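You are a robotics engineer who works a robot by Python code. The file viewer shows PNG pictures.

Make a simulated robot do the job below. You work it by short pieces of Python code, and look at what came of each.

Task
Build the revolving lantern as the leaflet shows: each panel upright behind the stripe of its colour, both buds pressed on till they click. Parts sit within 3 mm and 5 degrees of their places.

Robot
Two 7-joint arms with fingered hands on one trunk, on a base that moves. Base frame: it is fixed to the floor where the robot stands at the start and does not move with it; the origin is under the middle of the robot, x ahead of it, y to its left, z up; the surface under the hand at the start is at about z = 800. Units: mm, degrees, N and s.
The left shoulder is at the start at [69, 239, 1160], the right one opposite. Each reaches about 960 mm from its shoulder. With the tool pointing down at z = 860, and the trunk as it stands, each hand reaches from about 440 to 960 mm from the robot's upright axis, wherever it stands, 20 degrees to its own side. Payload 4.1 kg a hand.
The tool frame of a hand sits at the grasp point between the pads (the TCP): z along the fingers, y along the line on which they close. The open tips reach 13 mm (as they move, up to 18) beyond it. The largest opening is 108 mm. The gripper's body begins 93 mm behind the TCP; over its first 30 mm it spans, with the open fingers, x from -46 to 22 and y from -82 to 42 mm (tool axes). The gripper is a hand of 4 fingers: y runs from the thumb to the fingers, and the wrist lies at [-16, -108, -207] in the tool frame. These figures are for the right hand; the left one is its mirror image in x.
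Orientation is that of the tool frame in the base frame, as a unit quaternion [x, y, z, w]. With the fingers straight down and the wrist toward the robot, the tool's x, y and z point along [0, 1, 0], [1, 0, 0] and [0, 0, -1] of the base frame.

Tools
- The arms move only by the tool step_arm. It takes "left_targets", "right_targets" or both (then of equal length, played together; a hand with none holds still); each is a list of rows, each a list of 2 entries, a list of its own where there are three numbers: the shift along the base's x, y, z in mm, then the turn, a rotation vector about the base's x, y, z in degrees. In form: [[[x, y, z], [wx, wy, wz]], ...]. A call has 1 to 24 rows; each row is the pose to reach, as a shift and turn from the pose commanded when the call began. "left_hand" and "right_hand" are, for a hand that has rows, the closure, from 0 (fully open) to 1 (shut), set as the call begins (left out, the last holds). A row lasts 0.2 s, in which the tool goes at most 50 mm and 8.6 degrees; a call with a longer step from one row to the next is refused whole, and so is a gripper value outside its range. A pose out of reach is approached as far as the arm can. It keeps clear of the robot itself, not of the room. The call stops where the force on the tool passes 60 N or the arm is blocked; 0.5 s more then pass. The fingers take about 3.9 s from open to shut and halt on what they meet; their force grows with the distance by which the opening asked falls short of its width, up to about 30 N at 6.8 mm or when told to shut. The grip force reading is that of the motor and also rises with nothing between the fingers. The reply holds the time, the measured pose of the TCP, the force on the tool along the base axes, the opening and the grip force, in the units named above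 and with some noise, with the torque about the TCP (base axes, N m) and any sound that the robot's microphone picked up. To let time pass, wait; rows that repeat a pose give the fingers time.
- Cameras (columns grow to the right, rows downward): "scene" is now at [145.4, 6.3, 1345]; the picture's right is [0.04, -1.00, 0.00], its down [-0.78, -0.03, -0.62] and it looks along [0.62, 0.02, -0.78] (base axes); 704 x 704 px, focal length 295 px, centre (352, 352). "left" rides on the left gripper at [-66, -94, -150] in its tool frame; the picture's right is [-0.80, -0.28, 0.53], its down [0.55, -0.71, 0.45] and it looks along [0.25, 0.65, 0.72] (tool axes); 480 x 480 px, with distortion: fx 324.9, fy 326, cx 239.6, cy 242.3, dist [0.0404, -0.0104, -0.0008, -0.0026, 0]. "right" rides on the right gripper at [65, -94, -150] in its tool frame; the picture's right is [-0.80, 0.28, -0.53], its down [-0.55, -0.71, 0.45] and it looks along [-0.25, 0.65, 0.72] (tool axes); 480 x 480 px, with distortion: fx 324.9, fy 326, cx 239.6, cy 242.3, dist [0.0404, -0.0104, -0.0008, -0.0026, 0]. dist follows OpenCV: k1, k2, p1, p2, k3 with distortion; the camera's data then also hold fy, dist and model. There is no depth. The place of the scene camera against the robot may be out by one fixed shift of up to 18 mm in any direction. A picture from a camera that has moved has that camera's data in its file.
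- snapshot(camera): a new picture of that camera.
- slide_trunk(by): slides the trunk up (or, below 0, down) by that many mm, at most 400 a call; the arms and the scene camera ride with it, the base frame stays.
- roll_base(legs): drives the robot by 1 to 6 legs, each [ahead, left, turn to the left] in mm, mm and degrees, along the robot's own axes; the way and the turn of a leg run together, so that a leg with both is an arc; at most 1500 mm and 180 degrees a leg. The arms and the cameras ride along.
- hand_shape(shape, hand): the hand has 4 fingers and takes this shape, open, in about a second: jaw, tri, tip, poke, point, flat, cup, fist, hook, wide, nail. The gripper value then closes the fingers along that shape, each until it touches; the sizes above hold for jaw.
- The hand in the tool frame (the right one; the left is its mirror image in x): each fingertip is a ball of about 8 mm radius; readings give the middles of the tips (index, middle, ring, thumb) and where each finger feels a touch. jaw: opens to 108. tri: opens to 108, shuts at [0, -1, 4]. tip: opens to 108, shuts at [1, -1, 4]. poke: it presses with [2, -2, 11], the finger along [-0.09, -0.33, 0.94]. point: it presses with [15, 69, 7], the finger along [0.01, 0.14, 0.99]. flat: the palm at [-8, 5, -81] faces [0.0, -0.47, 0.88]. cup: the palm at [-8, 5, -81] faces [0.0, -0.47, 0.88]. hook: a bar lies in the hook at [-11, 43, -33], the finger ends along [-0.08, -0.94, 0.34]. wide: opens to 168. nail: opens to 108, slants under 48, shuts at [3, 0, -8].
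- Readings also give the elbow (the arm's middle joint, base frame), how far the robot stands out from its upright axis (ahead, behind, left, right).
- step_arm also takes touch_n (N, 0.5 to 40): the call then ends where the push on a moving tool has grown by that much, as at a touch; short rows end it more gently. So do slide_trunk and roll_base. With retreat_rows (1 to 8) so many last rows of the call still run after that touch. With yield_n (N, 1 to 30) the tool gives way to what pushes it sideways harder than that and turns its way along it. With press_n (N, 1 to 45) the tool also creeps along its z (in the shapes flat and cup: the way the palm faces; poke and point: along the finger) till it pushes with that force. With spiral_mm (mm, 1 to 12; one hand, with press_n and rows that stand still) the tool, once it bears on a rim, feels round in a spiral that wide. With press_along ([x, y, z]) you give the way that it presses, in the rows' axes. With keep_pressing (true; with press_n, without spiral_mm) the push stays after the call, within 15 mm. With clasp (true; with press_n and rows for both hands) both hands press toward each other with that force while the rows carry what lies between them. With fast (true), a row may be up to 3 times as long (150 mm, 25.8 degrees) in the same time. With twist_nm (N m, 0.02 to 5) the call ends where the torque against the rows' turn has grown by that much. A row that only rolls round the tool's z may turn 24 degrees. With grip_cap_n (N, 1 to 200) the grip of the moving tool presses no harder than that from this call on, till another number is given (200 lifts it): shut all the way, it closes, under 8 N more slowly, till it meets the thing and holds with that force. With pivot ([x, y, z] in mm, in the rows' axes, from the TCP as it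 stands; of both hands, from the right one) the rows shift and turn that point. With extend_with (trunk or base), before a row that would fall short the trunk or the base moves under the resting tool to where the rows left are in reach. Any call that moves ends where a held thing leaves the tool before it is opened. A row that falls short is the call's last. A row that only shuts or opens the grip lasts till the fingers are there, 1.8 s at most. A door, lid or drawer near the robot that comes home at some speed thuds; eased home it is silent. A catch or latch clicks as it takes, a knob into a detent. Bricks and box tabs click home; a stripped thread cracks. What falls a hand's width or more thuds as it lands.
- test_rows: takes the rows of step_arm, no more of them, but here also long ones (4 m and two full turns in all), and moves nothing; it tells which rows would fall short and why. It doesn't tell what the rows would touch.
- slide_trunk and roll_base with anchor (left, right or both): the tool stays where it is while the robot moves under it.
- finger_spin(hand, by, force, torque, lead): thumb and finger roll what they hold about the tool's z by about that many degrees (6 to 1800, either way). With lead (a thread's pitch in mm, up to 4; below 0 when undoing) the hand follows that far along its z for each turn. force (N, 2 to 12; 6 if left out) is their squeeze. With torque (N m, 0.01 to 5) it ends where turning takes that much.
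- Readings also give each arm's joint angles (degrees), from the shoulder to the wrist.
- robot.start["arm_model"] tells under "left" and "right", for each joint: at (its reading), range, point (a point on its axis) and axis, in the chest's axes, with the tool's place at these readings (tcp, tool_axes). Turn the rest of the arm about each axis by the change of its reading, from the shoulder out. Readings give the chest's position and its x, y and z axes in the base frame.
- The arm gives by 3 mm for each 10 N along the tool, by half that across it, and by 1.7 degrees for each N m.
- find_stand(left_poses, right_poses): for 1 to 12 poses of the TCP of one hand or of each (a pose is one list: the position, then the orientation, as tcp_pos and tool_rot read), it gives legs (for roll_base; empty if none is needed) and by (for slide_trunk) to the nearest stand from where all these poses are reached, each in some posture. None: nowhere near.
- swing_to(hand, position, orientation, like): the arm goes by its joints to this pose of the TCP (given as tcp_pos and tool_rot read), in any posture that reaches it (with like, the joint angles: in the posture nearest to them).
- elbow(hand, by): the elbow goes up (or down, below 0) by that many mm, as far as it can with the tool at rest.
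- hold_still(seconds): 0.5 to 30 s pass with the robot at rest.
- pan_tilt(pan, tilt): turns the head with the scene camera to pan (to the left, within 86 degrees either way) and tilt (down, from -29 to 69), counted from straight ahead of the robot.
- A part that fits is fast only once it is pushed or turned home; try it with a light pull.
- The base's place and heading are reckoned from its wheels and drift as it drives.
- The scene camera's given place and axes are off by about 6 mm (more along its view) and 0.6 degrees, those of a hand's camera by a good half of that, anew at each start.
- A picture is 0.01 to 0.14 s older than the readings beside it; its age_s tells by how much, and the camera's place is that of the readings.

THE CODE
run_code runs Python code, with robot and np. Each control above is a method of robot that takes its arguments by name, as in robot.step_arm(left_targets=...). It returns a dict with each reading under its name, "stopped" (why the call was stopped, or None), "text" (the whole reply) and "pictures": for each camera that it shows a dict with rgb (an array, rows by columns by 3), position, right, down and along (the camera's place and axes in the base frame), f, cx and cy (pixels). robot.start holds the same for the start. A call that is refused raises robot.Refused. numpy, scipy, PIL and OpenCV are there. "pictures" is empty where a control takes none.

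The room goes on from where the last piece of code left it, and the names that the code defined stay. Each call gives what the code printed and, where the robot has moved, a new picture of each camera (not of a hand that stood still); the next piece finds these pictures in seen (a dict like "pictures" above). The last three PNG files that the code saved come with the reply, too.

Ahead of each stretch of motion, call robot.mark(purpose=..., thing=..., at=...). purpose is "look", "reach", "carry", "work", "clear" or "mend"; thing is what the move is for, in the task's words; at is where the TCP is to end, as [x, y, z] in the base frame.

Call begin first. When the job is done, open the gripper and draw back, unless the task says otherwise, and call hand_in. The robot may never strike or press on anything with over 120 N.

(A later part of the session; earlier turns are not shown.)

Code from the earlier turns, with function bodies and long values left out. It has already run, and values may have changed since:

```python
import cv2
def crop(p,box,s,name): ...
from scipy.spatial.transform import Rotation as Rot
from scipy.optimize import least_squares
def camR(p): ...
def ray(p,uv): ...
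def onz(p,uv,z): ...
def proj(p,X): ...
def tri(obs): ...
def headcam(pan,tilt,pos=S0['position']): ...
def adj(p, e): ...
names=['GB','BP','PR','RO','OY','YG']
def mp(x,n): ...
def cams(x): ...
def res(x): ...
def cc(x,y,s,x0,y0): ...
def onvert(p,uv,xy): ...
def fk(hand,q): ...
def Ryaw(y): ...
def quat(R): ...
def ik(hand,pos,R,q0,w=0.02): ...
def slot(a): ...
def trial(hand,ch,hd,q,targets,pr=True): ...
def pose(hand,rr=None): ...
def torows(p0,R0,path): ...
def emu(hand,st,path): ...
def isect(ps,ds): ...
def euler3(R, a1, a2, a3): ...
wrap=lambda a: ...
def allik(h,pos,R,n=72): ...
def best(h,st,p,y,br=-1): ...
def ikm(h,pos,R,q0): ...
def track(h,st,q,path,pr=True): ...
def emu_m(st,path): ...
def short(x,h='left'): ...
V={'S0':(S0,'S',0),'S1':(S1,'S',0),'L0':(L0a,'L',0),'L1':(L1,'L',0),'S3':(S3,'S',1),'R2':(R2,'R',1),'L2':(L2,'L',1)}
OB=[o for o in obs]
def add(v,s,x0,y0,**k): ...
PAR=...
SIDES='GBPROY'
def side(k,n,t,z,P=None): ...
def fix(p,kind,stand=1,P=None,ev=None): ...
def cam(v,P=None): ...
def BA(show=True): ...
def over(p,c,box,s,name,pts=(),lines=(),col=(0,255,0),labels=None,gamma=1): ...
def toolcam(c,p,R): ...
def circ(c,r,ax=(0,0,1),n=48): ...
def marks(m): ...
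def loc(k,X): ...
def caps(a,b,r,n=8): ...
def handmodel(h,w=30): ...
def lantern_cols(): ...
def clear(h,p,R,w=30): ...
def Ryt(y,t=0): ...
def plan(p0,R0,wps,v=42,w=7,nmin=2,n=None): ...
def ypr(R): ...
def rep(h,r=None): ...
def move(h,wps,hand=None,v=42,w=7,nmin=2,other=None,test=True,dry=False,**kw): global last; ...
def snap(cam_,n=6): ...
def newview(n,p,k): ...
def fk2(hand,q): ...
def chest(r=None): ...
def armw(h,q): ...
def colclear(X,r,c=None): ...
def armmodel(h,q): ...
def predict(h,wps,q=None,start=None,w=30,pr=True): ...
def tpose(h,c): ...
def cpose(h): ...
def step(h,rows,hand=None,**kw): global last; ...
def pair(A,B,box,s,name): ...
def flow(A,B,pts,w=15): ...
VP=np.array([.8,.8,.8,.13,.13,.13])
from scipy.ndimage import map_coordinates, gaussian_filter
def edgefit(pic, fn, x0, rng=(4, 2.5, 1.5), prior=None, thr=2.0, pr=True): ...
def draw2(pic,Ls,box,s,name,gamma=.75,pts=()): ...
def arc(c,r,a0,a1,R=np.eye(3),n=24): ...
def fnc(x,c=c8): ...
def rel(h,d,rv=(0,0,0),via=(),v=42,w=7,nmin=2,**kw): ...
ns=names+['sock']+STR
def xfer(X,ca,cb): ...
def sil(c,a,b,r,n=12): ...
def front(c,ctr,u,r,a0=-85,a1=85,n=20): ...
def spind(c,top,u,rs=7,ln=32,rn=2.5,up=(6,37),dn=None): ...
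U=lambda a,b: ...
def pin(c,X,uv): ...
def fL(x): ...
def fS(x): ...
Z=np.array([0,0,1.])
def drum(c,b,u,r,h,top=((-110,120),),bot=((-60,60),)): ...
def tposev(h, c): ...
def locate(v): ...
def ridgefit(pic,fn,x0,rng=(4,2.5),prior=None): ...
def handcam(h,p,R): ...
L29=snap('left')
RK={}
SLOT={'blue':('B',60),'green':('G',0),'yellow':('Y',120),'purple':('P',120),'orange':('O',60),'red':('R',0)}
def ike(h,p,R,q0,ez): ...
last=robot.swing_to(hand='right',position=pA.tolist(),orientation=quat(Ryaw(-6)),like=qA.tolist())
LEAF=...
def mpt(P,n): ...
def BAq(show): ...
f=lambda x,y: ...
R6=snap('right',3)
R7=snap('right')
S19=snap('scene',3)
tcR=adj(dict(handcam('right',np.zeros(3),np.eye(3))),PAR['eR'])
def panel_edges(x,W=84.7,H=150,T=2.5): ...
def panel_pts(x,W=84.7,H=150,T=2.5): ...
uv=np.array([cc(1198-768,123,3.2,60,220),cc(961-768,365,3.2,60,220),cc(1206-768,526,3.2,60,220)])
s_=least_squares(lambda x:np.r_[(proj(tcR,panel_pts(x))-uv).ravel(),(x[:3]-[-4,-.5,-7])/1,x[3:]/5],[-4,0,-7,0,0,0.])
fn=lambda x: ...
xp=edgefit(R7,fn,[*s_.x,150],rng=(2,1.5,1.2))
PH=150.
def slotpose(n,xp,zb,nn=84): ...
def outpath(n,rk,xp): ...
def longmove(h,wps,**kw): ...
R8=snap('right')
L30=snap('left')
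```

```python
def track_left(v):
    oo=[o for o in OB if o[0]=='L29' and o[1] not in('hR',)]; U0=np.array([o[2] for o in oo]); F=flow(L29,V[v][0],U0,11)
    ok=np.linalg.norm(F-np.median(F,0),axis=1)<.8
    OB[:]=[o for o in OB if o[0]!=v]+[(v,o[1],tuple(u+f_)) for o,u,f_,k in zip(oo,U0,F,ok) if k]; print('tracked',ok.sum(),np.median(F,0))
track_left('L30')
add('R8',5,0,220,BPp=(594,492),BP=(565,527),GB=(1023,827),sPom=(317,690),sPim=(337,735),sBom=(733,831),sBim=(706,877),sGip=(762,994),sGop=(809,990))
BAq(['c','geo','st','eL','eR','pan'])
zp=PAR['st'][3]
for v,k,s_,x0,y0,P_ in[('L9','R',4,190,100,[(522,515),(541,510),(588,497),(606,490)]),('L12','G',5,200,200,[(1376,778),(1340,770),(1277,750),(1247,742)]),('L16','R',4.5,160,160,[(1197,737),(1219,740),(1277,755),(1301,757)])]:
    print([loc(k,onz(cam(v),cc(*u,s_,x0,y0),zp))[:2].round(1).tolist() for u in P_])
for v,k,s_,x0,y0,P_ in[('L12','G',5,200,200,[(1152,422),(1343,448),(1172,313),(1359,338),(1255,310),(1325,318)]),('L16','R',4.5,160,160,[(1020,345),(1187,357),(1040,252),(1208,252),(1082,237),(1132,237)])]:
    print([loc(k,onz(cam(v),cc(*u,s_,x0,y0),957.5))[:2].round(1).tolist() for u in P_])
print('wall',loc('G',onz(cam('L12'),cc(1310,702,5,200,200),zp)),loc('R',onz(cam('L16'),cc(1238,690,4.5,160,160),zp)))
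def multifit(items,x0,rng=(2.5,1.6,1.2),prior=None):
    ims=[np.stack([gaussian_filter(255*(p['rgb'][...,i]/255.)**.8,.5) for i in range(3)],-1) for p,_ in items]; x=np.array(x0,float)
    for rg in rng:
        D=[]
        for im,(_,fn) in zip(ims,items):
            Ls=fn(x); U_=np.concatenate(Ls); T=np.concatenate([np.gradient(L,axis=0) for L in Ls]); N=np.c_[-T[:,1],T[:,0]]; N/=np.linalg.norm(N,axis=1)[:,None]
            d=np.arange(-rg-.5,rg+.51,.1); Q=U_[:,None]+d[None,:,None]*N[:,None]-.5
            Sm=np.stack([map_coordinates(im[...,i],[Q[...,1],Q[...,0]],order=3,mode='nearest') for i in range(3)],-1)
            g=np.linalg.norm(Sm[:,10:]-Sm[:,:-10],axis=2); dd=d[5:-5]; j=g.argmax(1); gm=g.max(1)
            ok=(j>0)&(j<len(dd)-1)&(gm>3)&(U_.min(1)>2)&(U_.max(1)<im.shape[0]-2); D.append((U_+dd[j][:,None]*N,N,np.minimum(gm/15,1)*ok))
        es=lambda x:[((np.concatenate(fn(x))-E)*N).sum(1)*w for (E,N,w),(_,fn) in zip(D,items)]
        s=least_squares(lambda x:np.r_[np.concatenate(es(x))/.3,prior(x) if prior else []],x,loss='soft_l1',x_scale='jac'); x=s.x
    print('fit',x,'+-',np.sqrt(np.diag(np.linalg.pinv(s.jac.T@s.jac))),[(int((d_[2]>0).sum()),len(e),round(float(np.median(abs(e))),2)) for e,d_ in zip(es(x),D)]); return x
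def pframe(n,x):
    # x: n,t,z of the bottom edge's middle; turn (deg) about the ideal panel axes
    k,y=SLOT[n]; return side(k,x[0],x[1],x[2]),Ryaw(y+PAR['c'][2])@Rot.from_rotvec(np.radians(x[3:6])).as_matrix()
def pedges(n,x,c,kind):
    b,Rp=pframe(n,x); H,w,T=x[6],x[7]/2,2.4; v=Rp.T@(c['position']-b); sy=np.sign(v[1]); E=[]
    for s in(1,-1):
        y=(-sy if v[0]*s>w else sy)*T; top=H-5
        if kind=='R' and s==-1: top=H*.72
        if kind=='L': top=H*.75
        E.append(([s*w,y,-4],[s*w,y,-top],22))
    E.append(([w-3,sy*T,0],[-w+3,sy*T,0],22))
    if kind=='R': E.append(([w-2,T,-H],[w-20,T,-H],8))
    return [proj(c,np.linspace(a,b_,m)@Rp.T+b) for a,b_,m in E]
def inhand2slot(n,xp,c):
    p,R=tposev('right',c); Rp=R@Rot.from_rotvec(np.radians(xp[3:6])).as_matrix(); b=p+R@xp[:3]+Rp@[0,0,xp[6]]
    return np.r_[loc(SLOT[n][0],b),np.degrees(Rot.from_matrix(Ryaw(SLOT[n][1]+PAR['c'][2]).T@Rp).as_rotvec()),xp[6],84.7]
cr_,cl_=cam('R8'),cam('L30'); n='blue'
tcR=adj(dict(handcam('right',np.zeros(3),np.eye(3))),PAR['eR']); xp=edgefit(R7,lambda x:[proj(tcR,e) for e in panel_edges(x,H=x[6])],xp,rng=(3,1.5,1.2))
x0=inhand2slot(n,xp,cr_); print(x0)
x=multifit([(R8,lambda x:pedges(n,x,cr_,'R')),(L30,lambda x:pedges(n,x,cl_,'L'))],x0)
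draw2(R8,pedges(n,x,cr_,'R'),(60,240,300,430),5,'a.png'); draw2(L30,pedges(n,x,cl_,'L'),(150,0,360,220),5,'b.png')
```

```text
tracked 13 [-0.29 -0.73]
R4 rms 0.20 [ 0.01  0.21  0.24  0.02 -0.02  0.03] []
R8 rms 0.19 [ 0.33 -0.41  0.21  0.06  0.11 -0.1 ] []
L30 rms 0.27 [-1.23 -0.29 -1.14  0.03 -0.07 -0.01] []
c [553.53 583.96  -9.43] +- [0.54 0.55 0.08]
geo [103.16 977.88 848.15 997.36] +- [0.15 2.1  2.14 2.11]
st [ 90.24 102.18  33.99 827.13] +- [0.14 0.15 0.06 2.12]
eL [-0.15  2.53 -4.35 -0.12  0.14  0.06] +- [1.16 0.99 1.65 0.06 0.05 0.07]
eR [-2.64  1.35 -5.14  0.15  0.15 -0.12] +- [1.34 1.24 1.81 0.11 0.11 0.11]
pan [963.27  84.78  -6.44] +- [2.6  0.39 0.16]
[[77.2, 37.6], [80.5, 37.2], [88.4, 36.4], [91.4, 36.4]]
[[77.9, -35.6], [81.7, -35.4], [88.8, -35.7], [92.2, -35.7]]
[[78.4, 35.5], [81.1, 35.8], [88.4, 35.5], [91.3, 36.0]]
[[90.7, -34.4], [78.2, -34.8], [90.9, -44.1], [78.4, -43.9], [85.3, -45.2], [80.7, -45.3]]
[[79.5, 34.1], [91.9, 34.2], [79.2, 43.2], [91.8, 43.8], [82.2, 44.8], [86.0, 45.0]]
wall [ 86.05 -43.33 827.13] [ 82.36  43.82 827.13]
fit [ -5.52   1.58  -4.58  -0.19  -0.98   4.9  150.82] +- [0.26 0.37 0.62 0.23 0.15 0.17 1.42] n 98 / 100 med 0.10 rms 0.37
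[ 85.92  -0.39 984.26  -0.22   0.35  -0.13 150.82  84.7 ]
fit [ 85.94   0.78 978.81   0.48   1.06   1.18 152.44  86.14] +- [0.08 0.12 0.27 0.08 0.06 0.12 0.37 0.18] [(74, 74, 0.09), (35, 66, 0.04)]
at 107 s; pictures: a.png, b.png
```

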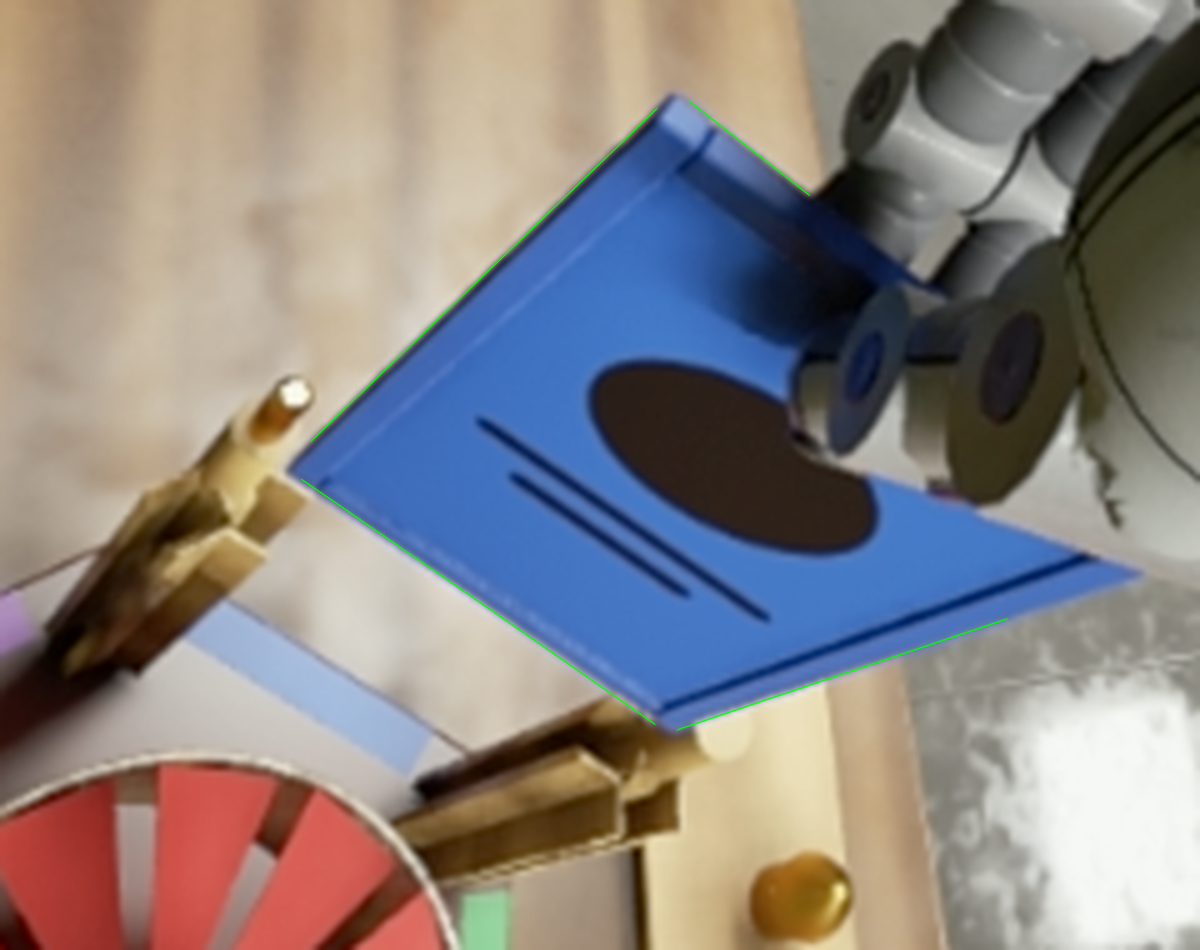

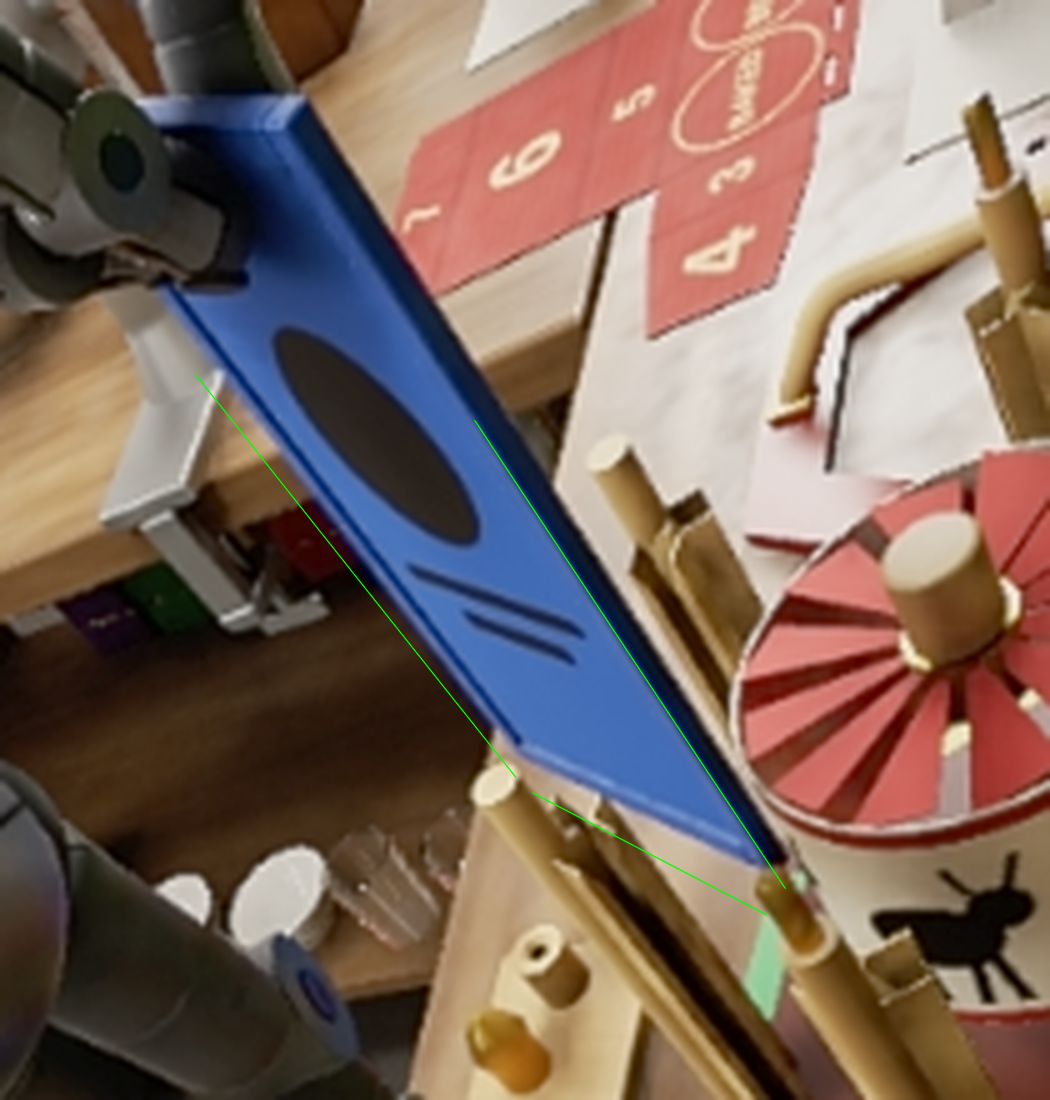

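```python
def cornerfit(n,obs,x0,prior=None):
    def f(x):
        b,Rp=pframe(n,x); return np.r_[np.concatenate([proj(c,b+Rp@[sx*x[7]/2,sy*2.4,-top*x[6]])-uv for c,(sx,sy,top),uv in obs]),prior(x) if prior else []]
    s=least_squares(f,x0); print('corners',s.x,s.fun.round(1)); return s.x
fl=lambda x,y:cc(x,y,5,150,0); fr=lambda x,y:cc(x,y,5,60,240)
x=cornerfit(n,[(cl_,(-1,1,0),fl(515,752)),(cl_,(1,1,0),fl(762,868)),(cl_,(1,-1,0),fl(783,862)),(cl_,(1,1,1),fl(291,128)),(cl_,(1,-1,1),fl(306,95)),(cr_,(1,1,1),fr(672,93)),(cr_,(1,-1,0),fr(291,473)),(cr_,(-1,-1,0),fr(668,733)),(cr_,(-1,-1,1),fr(1143,575))],x0)
x=multifit([(R8,lambda x:pedges(n,x,cr_,'R')),(L30,lambda x:pedges(n,x,cl_,'L'))],x)
draw2(R8,pedges(n,x,cr_,'R'),(60,240,300,430),4,'a.png'); draw2(L30,pedges(n,x,cl_,'L'),(150,0,360,220),4,'b.png')
p,R=tposev('right',cr_); b,Rp=pframe(n,x); print('in hand',R.T@(b-Rp@[0,0,x[6]]-p),np.degrees(Rot.from_matrix(R.T@Rp).as_rotvec()))
```

```text
corners [ 82.21   3.91 990.61  -0.86   0.44   3.95 145.92  78.45] [ 3.4 -1.9 -1.   1.4 -1.6 -1.2  0.2  0.1  2.7  0.6 -1.2  1.5  2.  -1.8 -3.6 -0.3  4.9 -1.7]
fit [ 82.19   3.41 988.67  -0.04   0.98   1.94 149.24  81.93] +- [0.08 0.09 0.24 0.06 0.06 0.07 0.33 0.1 ] [(71, 74, 0.1), (61, 66, 0.25)]
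in hand [-3.02 -1.5  -7.34] [-0.07 -0.34  6.97]
at 107 s; pictures: a.png, b.png
```

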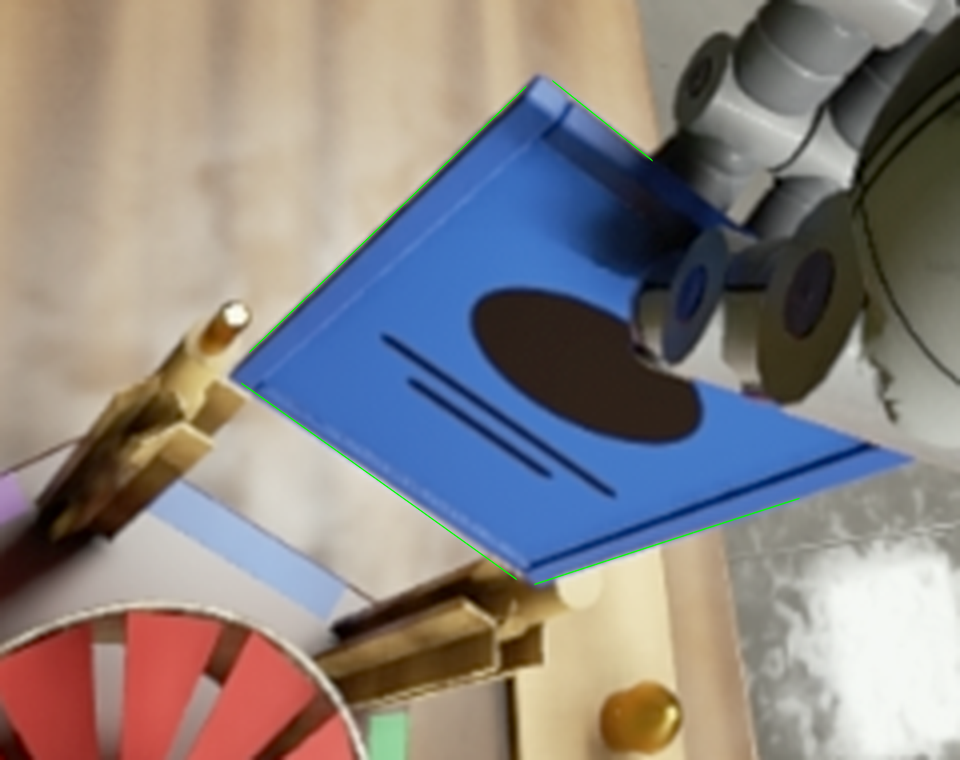

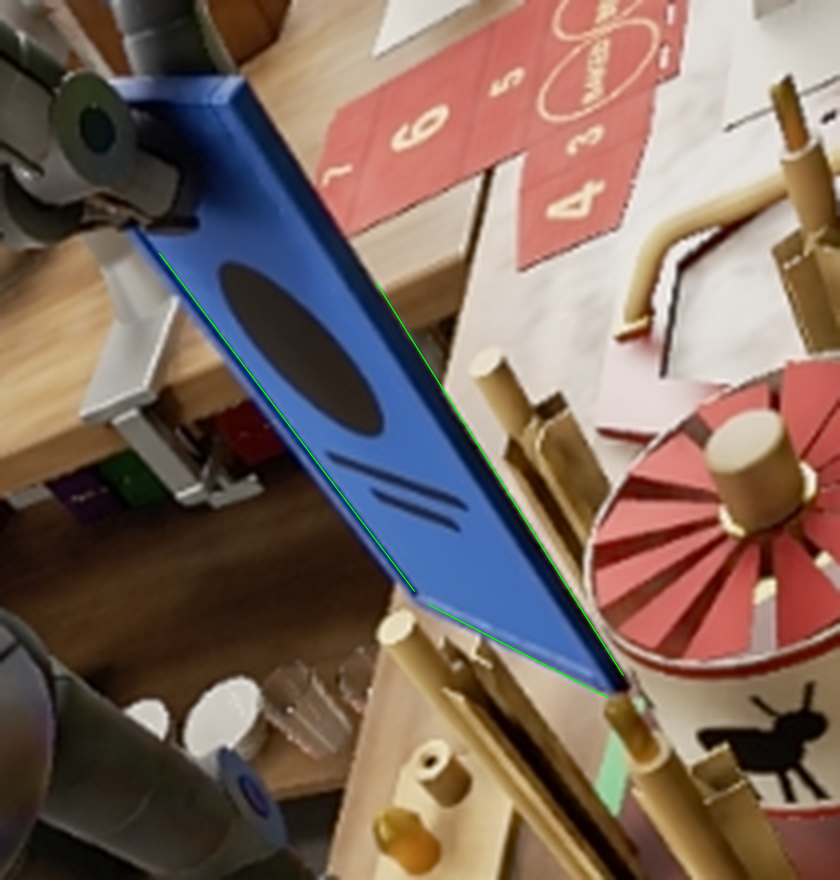

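```python
x=cornerfit(n,[(cl_,(-1,1,0),fl(515,752)),(cl_,(1,1,0),fl(762,868)),(cl_,(1,-1,0),fl(783,862)),(cl_,(1,1,1),fl(291,128)),(cl_,(1,-1,1),fl(306,95)),(cr_,(1,1,1),fr(672,93)),(cr_,(1,-1,0),fr(291,473)),(cr_,(-1,-1,0),fr(668,733))],x0)
x=multifit([(R8,lambda x:pedges(n,x,cr_,'R')),(L30,lambda x:pedges(n,x,cl_,'L'))],x,rng=(1.4,1.2,1.0))
draw2(R8,pedges(n,x,cr_,'R'),(60,240,300,430),4,'a.png'); draw2(L30,pedges(n,x,cl_,'L'),(150,0,360,220),4,'b.png')
p,R=tposev('right',cr_); b,Rp=pframe(n,x); print('in hand',R.T@(b-Rp@[0,0,x[6]]-p),np.degrees(Rot.from_matrix(R.T@Rp).as_rotvec()))
```

```text
corners [ 82.75   2.06 989.18  -0.09   0.51   1.17 148.04  82.34] [ 0.7 -0.2  0.7  1.4 -0.  -1.3 -1.2 -0.2  1.   0.2 -0.1  0.1  0.5 -0.1  0.5 -0.3]
fit [ 82.8    2.28 988.32   0.44   1.08   0.21 148.27  84.22] +- [0.04 0.09 0.13 0.05 0.06 0.06 0.25 0.1 ] [(73, 74, 0.07), (55, 66, 0.06)]
in hand [-4.56  0.25 -6.05] [ 0.43 -0.22  5.25]
at 107 s; pictures: a.png, b.png
```

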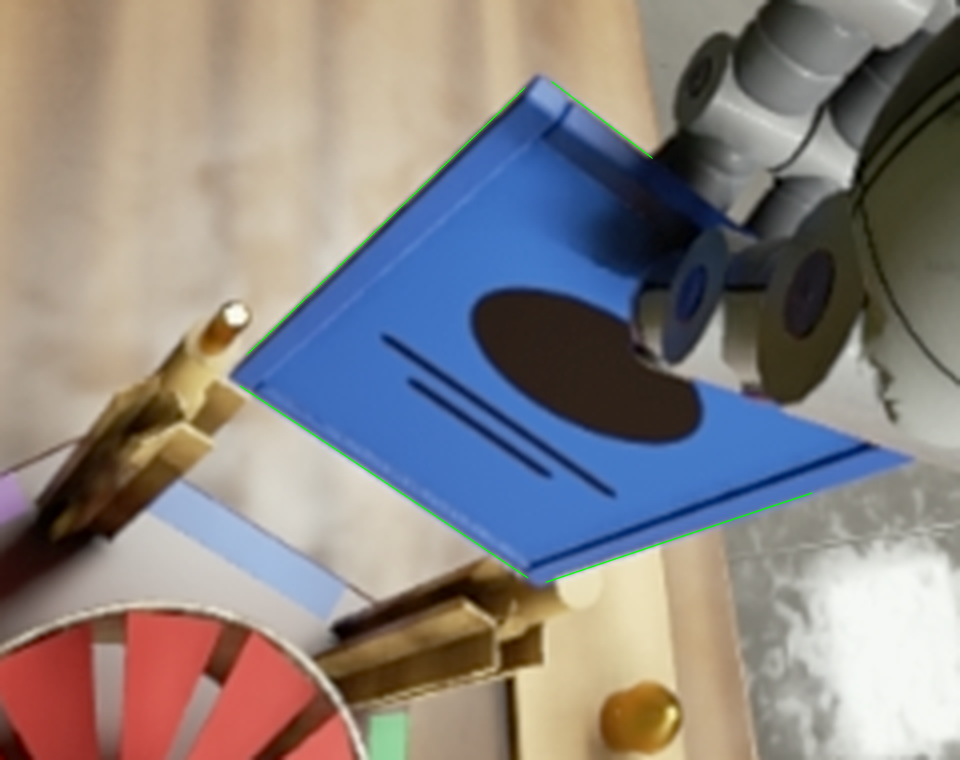

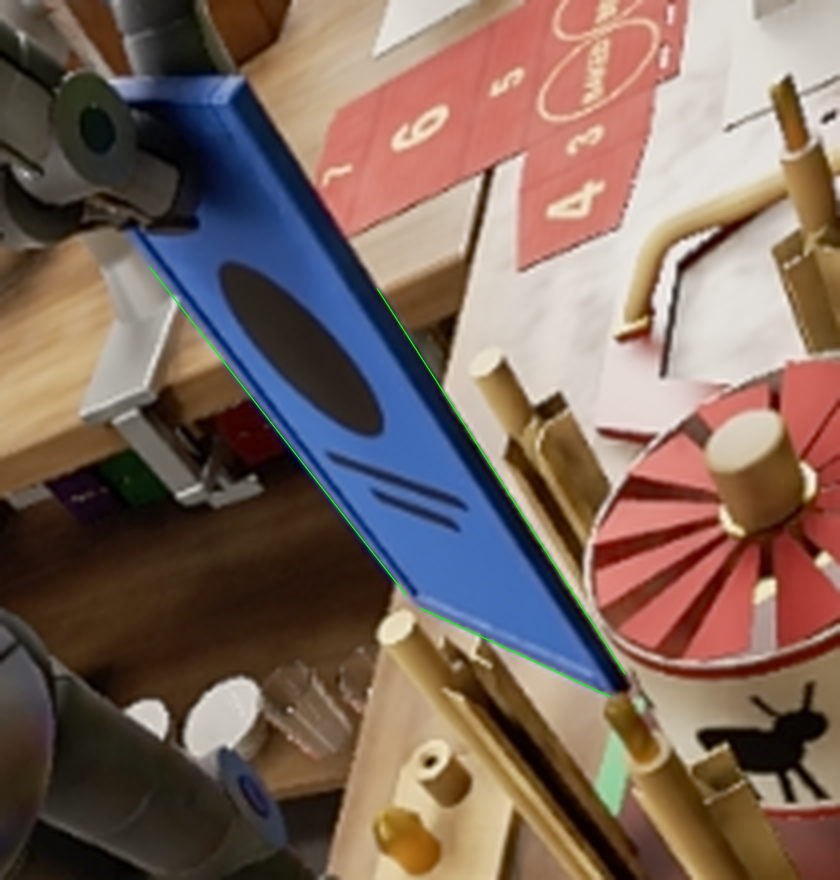

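```python
PH,PW,NS=148.5,84.3,84.8
INST=[]
def inside(X,held=None,skip_drum=False):
    c=PAR['c']; zt,zpin=PAR['geo'][1],PAR['geo'][3]; d=X[...,:2]-c[:2]; z=X[...,2]; r=np.linalg.norm(d,axis=-1)
    m=((r<57)&(z>869)&(z<948))|((r<13)&(z<971))
    for n_ in names:
        q=np.linalg.norm(X[...,:2]-mpt(PAR,n_)[:2],axis=-1); m|=(q<7)&(z<zt+.5)
        if n_ in('BP','OY'): m|=(q<4.5)&(z<zpin+1)
    for k in SIDES:
        a=np.radians(c[2]+60*SIDES.index(k)); nn=d@[np.cos(a),np.sin(a)]; tt=abs(d@[-np.sin(a),np.cos(a)])
        m|=(nn>76.5)&(nn<93)&(tt>34)&(tt<50)&(z<959)
        if k in INST: m|=(abs(nn-NS)<4.5)&(tt<44)&(z<978)
    if held is not None:
        b,Rp=held; L=(X-b)@Rp; m|=(abs(L[...,0])<46)&(abs(L[...,1])<6)&(L[...,2]<5)&(L[...,2]>-155)
    return m
HANDPOLY=np.array([(480,185),(370,145),(325,150),(255,205),(215,280),(210,330),(240,355),(310,395),(390,325),(480,425)],np.float32)
def visible(c,X,kind,held=None):
    d=c['position']-X; D=np.linalg.norm(d,axis=1); s=np.arange(0,260,1.5); Q=X[:,None]+s[None,:,None]*(d/D[:,None])[:,None]
    m=inside(Q,held); first=(~m).argmax(1); m=m&(np.arange(len(s))[None]>first[:,None])&(s[None]<D[:,None]); u=proj(c,X)
    hp=HANDPOLY if kind=='R' else HANDPOLY*[-1,1]+[480,0]
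    ok=~m.any(1)&(first<12)&(u.min(1)>4)&(u.max(1)<475)&((X-c['position'])@c['along']>.55*D)
    return ok&np.array([cv2.pointPolygonTest(hp.astype(np.float32),(float(a),float(b)),False)<0 for a,b in u])
def lantern_edges(c,kind,held=None):
    zt,zpin=PAR['geo'][1],PAR['geo'][3]; ni,no,hw,zp=PAR['st']; E=[]
    for n_ in names:
        X=mpt(PAR,n_); v=c['position']-X; v[2]=0; D=np.linalg.norm(v); v/=D; w=np.cross(Z,v); Rm=np.c_[v,w,Z]
        E.append(arc(X,5.9,-100,100,Rm,12) if n_ in('BP','OY') else arc(X,5.9,-180,180,Rm,21))
        for s in(1,-1):
            E.append(np.linspace(X-[0,0,2],X-[0,0,16],5)+5.9*s*w)
            if n_ in('BP','OY'): E.append(np.linspace(X+[0,0,7],X+[0,0,16],4)+3.2*s*w)
    for k in SIDES:
        E.append(np.linspace(side(k,ni,-hw+3,zp),side(k,ni,hw-3,zp),16))
        for s in(1,-1): E.append(np.linspace(side(k,ni+3.5,s*hw,zp),side(k,no-2.5,s*hw,zp),5))
    out=[]
    for e in E:
        ok=visible(c,e,kind,held); idx=np.where(ok)[0]
        for run in np.split(idx,np.where(np.diff(idx)>1)[0]+1):
            if len(run)>=3: out.append(e[run])
    return out
def autoloc(pic,kind,held=None,e0=None,name=None,box=None):
    e=np.zeros(6) if e0 is None else e0; E=lantern_edges(fix(pic,kind,ev=e),kind,held)
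    def fn(e):
        c=fix(pic,kind,ev=e); return [proj(c,x_) for x_ in E]
    e=multifit([(pic,fn)],e,rng=(3.2,2.2,1.5,1.2),prior=lambda e:e/VP)
    return fix(pic,kind,ev=e),fn(e)
def correct(n,x,c,zb):
    p,R=tposev('right',c); b,Rp=pframe(n,x); b1,R1_=pframe(n,[NS,0,zb,0,0,0]); dR=R1_@Rp.T
    return b1+dR@(p-b)-p,np.degrees(Rot.from_matrix(dR).as_rotvec())
ca,_=autoloc(R8,'R',pframe(n,x)); print(ca['position']-cr_['position'],proj(ca,b)-proj(cr_,b)); ca,_=autoloc(L30,'L',pframe(n,x)); print(ca['position']-cl_['position'],proj(ca,b)-proj(cl_,b))
d,rv=correct(n,x,cr_,965); print(d,rv)
rel('right',d,rv,v=9)
def measure(n,x0,rng=(2,1.4,1.1)):
    global Rn,Ln,crn,cln
    Rn=snap('right'); Ln=snap('left'); h=pframe(n,x0); crn,Er=autoloc(Rn,'R',h); cln,El=autoloc(Ln,'L',h)
    pr=lambda x:[(x[6]-PH)/.3,(x[7]-PW)/.2]
    x=multifit([(Rn,lambda x:pedges(n,x,crn,'R'))],x0,rng=(3,2,1.3),prior=lambda x:np.r_[pr(x),(x[2]-x0[2])/.3])
    x=multifit([(Rn,lambda x:pedges(n,x,crn,'R')),(Ln,lambda x:pedges(n,x,cln,'L'))],x,rng=rng,prior=pr)
    draw2(Rn,pedges(n,x,crn,'R')+Er,(0,200,320,480),3.6,'a.png'); draw2(Ln,pedges(n,x,cln,'L')+El,(160,0,480,280),3.6,'b.png')
    return x
x=measure(n,np.array([NS,0,965,0,0,0,PH,PW]))
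```

```text
fit [-0.16 -0.42  0.21  0.05  0.2  -0.03] +- [0.39 0.33 0.48 0.05 0.05 0.04] [(76, 77, 0.09)]
[-0.4   0.13 -0.24] [0.14 0.14]
fit [-1.07 -0.44 -0.23  0.05 -0.04  0.02] +- [0.21 0.22 0.16 0.03 0.03 0.02] [(235, 248, 0.15)]
[ 0.33 -0.56 -0.67] [-0.27  0.05]
[  0.26   0.93 -23.38] [-0.34 -1.11  0.21]
right t 108.8 stop None [ 604.   651.3 1106.2] ypr [55.56 -0.11  0.03] F [0.4, 0.5, -0.8] T [-0.01, 0.0, 0.0] w 0.8 gf 14.9 q [ 62.   6. -58.  81.  32. -73.  42.] tips [[8.3, 6.6, 3.5], [-8.8, 6.1, 3.1], [-28.4, 5.3, 0.1], [0.9, -8.7, 3.2]]
   > right_touch: [[8.8, 1.9, 3.9], [-8.4, 1.5, 3.3], [-27.0, -1.6, 0.1], [0.2, -2.8, 3.3]]
   > right joints allow a turn about the tool's z of: [70.0, -80.0]
fit [-0.26 -0.21 -1.45  0.07  0.1   0.05] +- [0.46 0.29 0.67 0.06 0.06 0.05] [(75, 83, 0.09)]
fit [-1.02 -0.35 -0.25  0.05 -0.05  0.02] +- [0.21 0.22 0.16 0.03 0.03 0.02] [(228, 245, 0.11)]
fit [ 84.39  -0.96 964.69  -0.37  -0.68   0.44 148.26  83.87] +- [0.18 0.16 0.48 0.11 0.07 0.16 0.37 0.27] [(73, 74, 0.09)]
fit [ 84.74  -1.21 963.74  -0.3   -0.64   0.3  148.57  84.31] +- [0.05 0.09 0.15 0.04 0.06 0.06 0.21 0.08] [(74, 74, 0.07), (58, 66, 0.07)]
at 109 s; pictures: scene, right, a.png, b.png
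```

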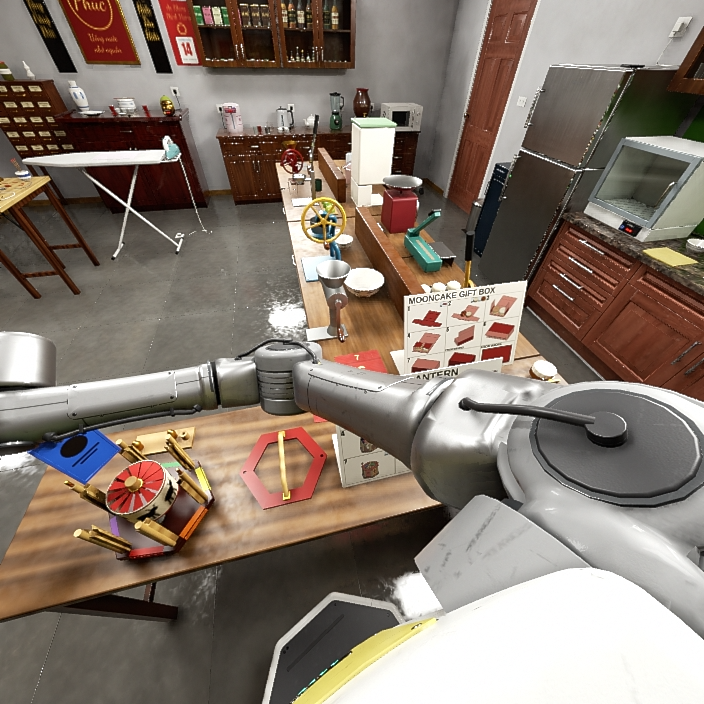

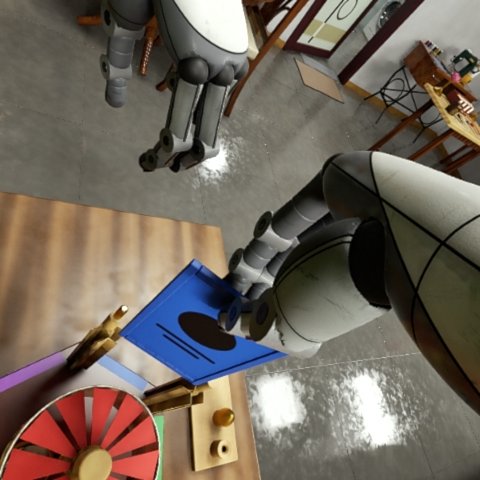

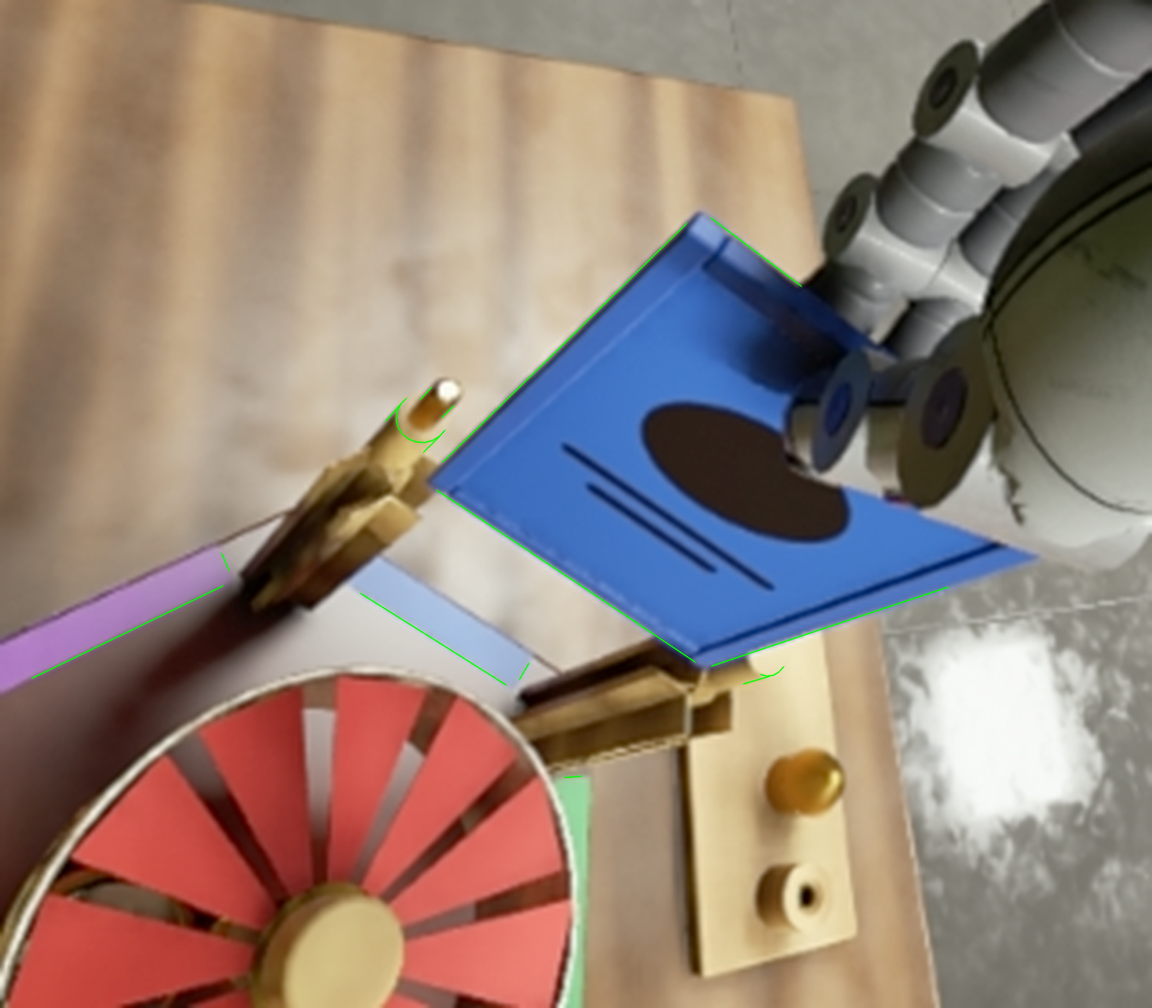

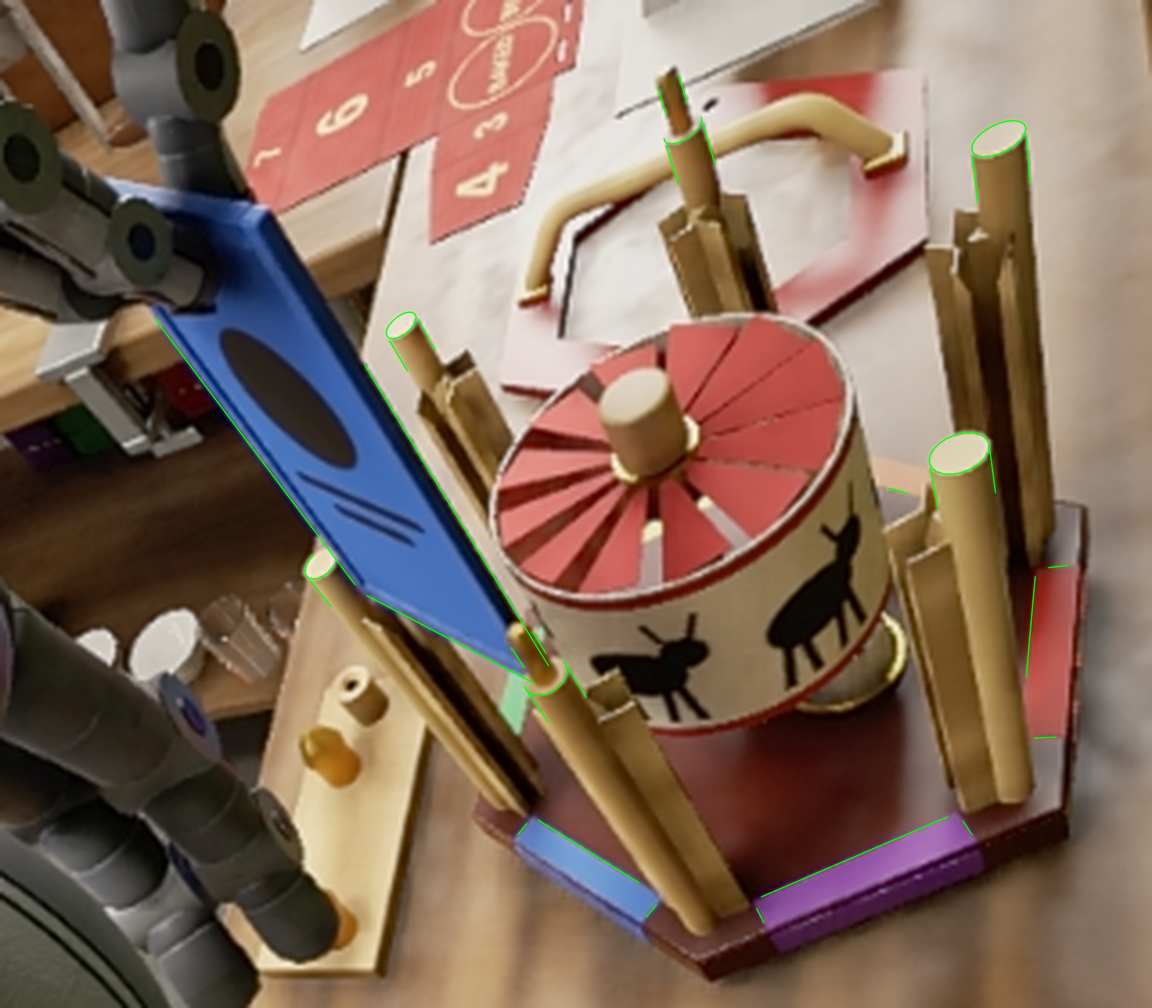

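```python
def insert(n,x,gain=.6,touch=3):
    xx=x.copy(); p,R=tposev('right',crn); b,Rp=pframe(n,x); b1,R1_=pframe(n,[NS,0,x[2],*(x[3:6]*(1-gain))]); dR=R1_@Rp.T
    d=b1+dR@(p-b)-p; rv=np.degrees(Rot.from_matrix(dR).as_rotvec()); d2,_=correct(n,x,crn,x[2]); D=x[2]-PAR['st'][3]
    zs=np.r_[2,5,np.linspace(9,D-6,17),D-3.5,D-1.5,D,D+1.5,D+3]
    rows=[[*(d[:2]+(d2-d)[:2]*np.clip((z-15)/120,0,1)),-z,*rv] for z in zs]; print(d,rv,d2)
    q=predict('right',[(pose('right')[0]+[0,0,-D],pose('right')[1])],w=10)
    assert colclear(*armmodel('right',q),LEAF)>25
    z0=last['right_tcp_pos'][2]; step('right',rows,touch_n=touch); print('went',z0-last['right_tcp_pos'][2],'of',D)
def seated(n):
    global Rn,Ln
    Rn=snap('right',3); Ln=snap('left',3); x=np.array([NS,0,PAR['st'][3],0,0,0,PH,PW]); h=pframe(n,x); k=SLOT[n][0]; zt=x[2]+PH
    rect=np.array([side(k,NS+a*2.4,b*PW/2,zt) for a,b in[(1,1),(1,-1),(-1,-1),(-1,1),(1,1)]])
    for pic,kind,box,nm in[(Rn,'R',(0,160,340,480),'a.png'),(Ln,'L',(160,0,480,300),'b.png')]:
        c,E=autoloc(pic,kind,h); draw2(pic,E+[proj(c,rect)],box,3.2,nm)
insert(n,x); seated(n)
```

```text
[0.12 0.54 0.04] [0.1  0.41 0.18] [0.79 0.36 0.06]
  pred [604. 651. 970.] [ 55.   1. -65.  66.  26. -57.  41.] elbow [ 468.  224. 1191.] arm 140 hand 7 leaflet 116
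right t 115.9 stop stopped in row 24 (right hand): the force on the tool changed by as much as was asked; the commanded pose now lies on the row's line, as far along as the tool got [604.9 651.9 968.7] ypr [55.56  0.06  0.58] F [-0.1, 1.3, 1.0] T [0.02, 0.01, 0.0] w 1.9 gf 15.0 q [ 54.   1. -64.  67.  26. -57.  41.] tips [[8.8, 6.2, 3.8], [-10.9, 6.3, 4.0], [-28.4, 5.3, 0.1], [0.9, -8.7, 3.2]]
   > right_touch: [[8.3, 1.3, 3.9], [-9.8, 1.4, 3.7], [-27.3, -0.8, 0.3], [0.1, -4.2, 3.6]]
   > right joints allow a turn about the tool's z of: [50.0, -60.0]
   > stopped in row 24 (right hand): the force on the tool changed by as much as was asked; the commanded pose now lies on the row's line, as far along as the tool got
went 137.5 of 136.60791867674345
fit [-0.69 -0.57  1.05  0.05  0.13 -0.03] +- [0.28 0.33 0.97 0.11 0.12 0.07] [(49, 50, 0.11)]
fit [-1.12 -0.22 -0.42  0.06 -0.05  0.01] +- [0.21 0.22 0.18 0.03 0.03 0.02] [(212, 251, 0.1)]
at 116 s; pictures: scene, right, a.png, b.png
```

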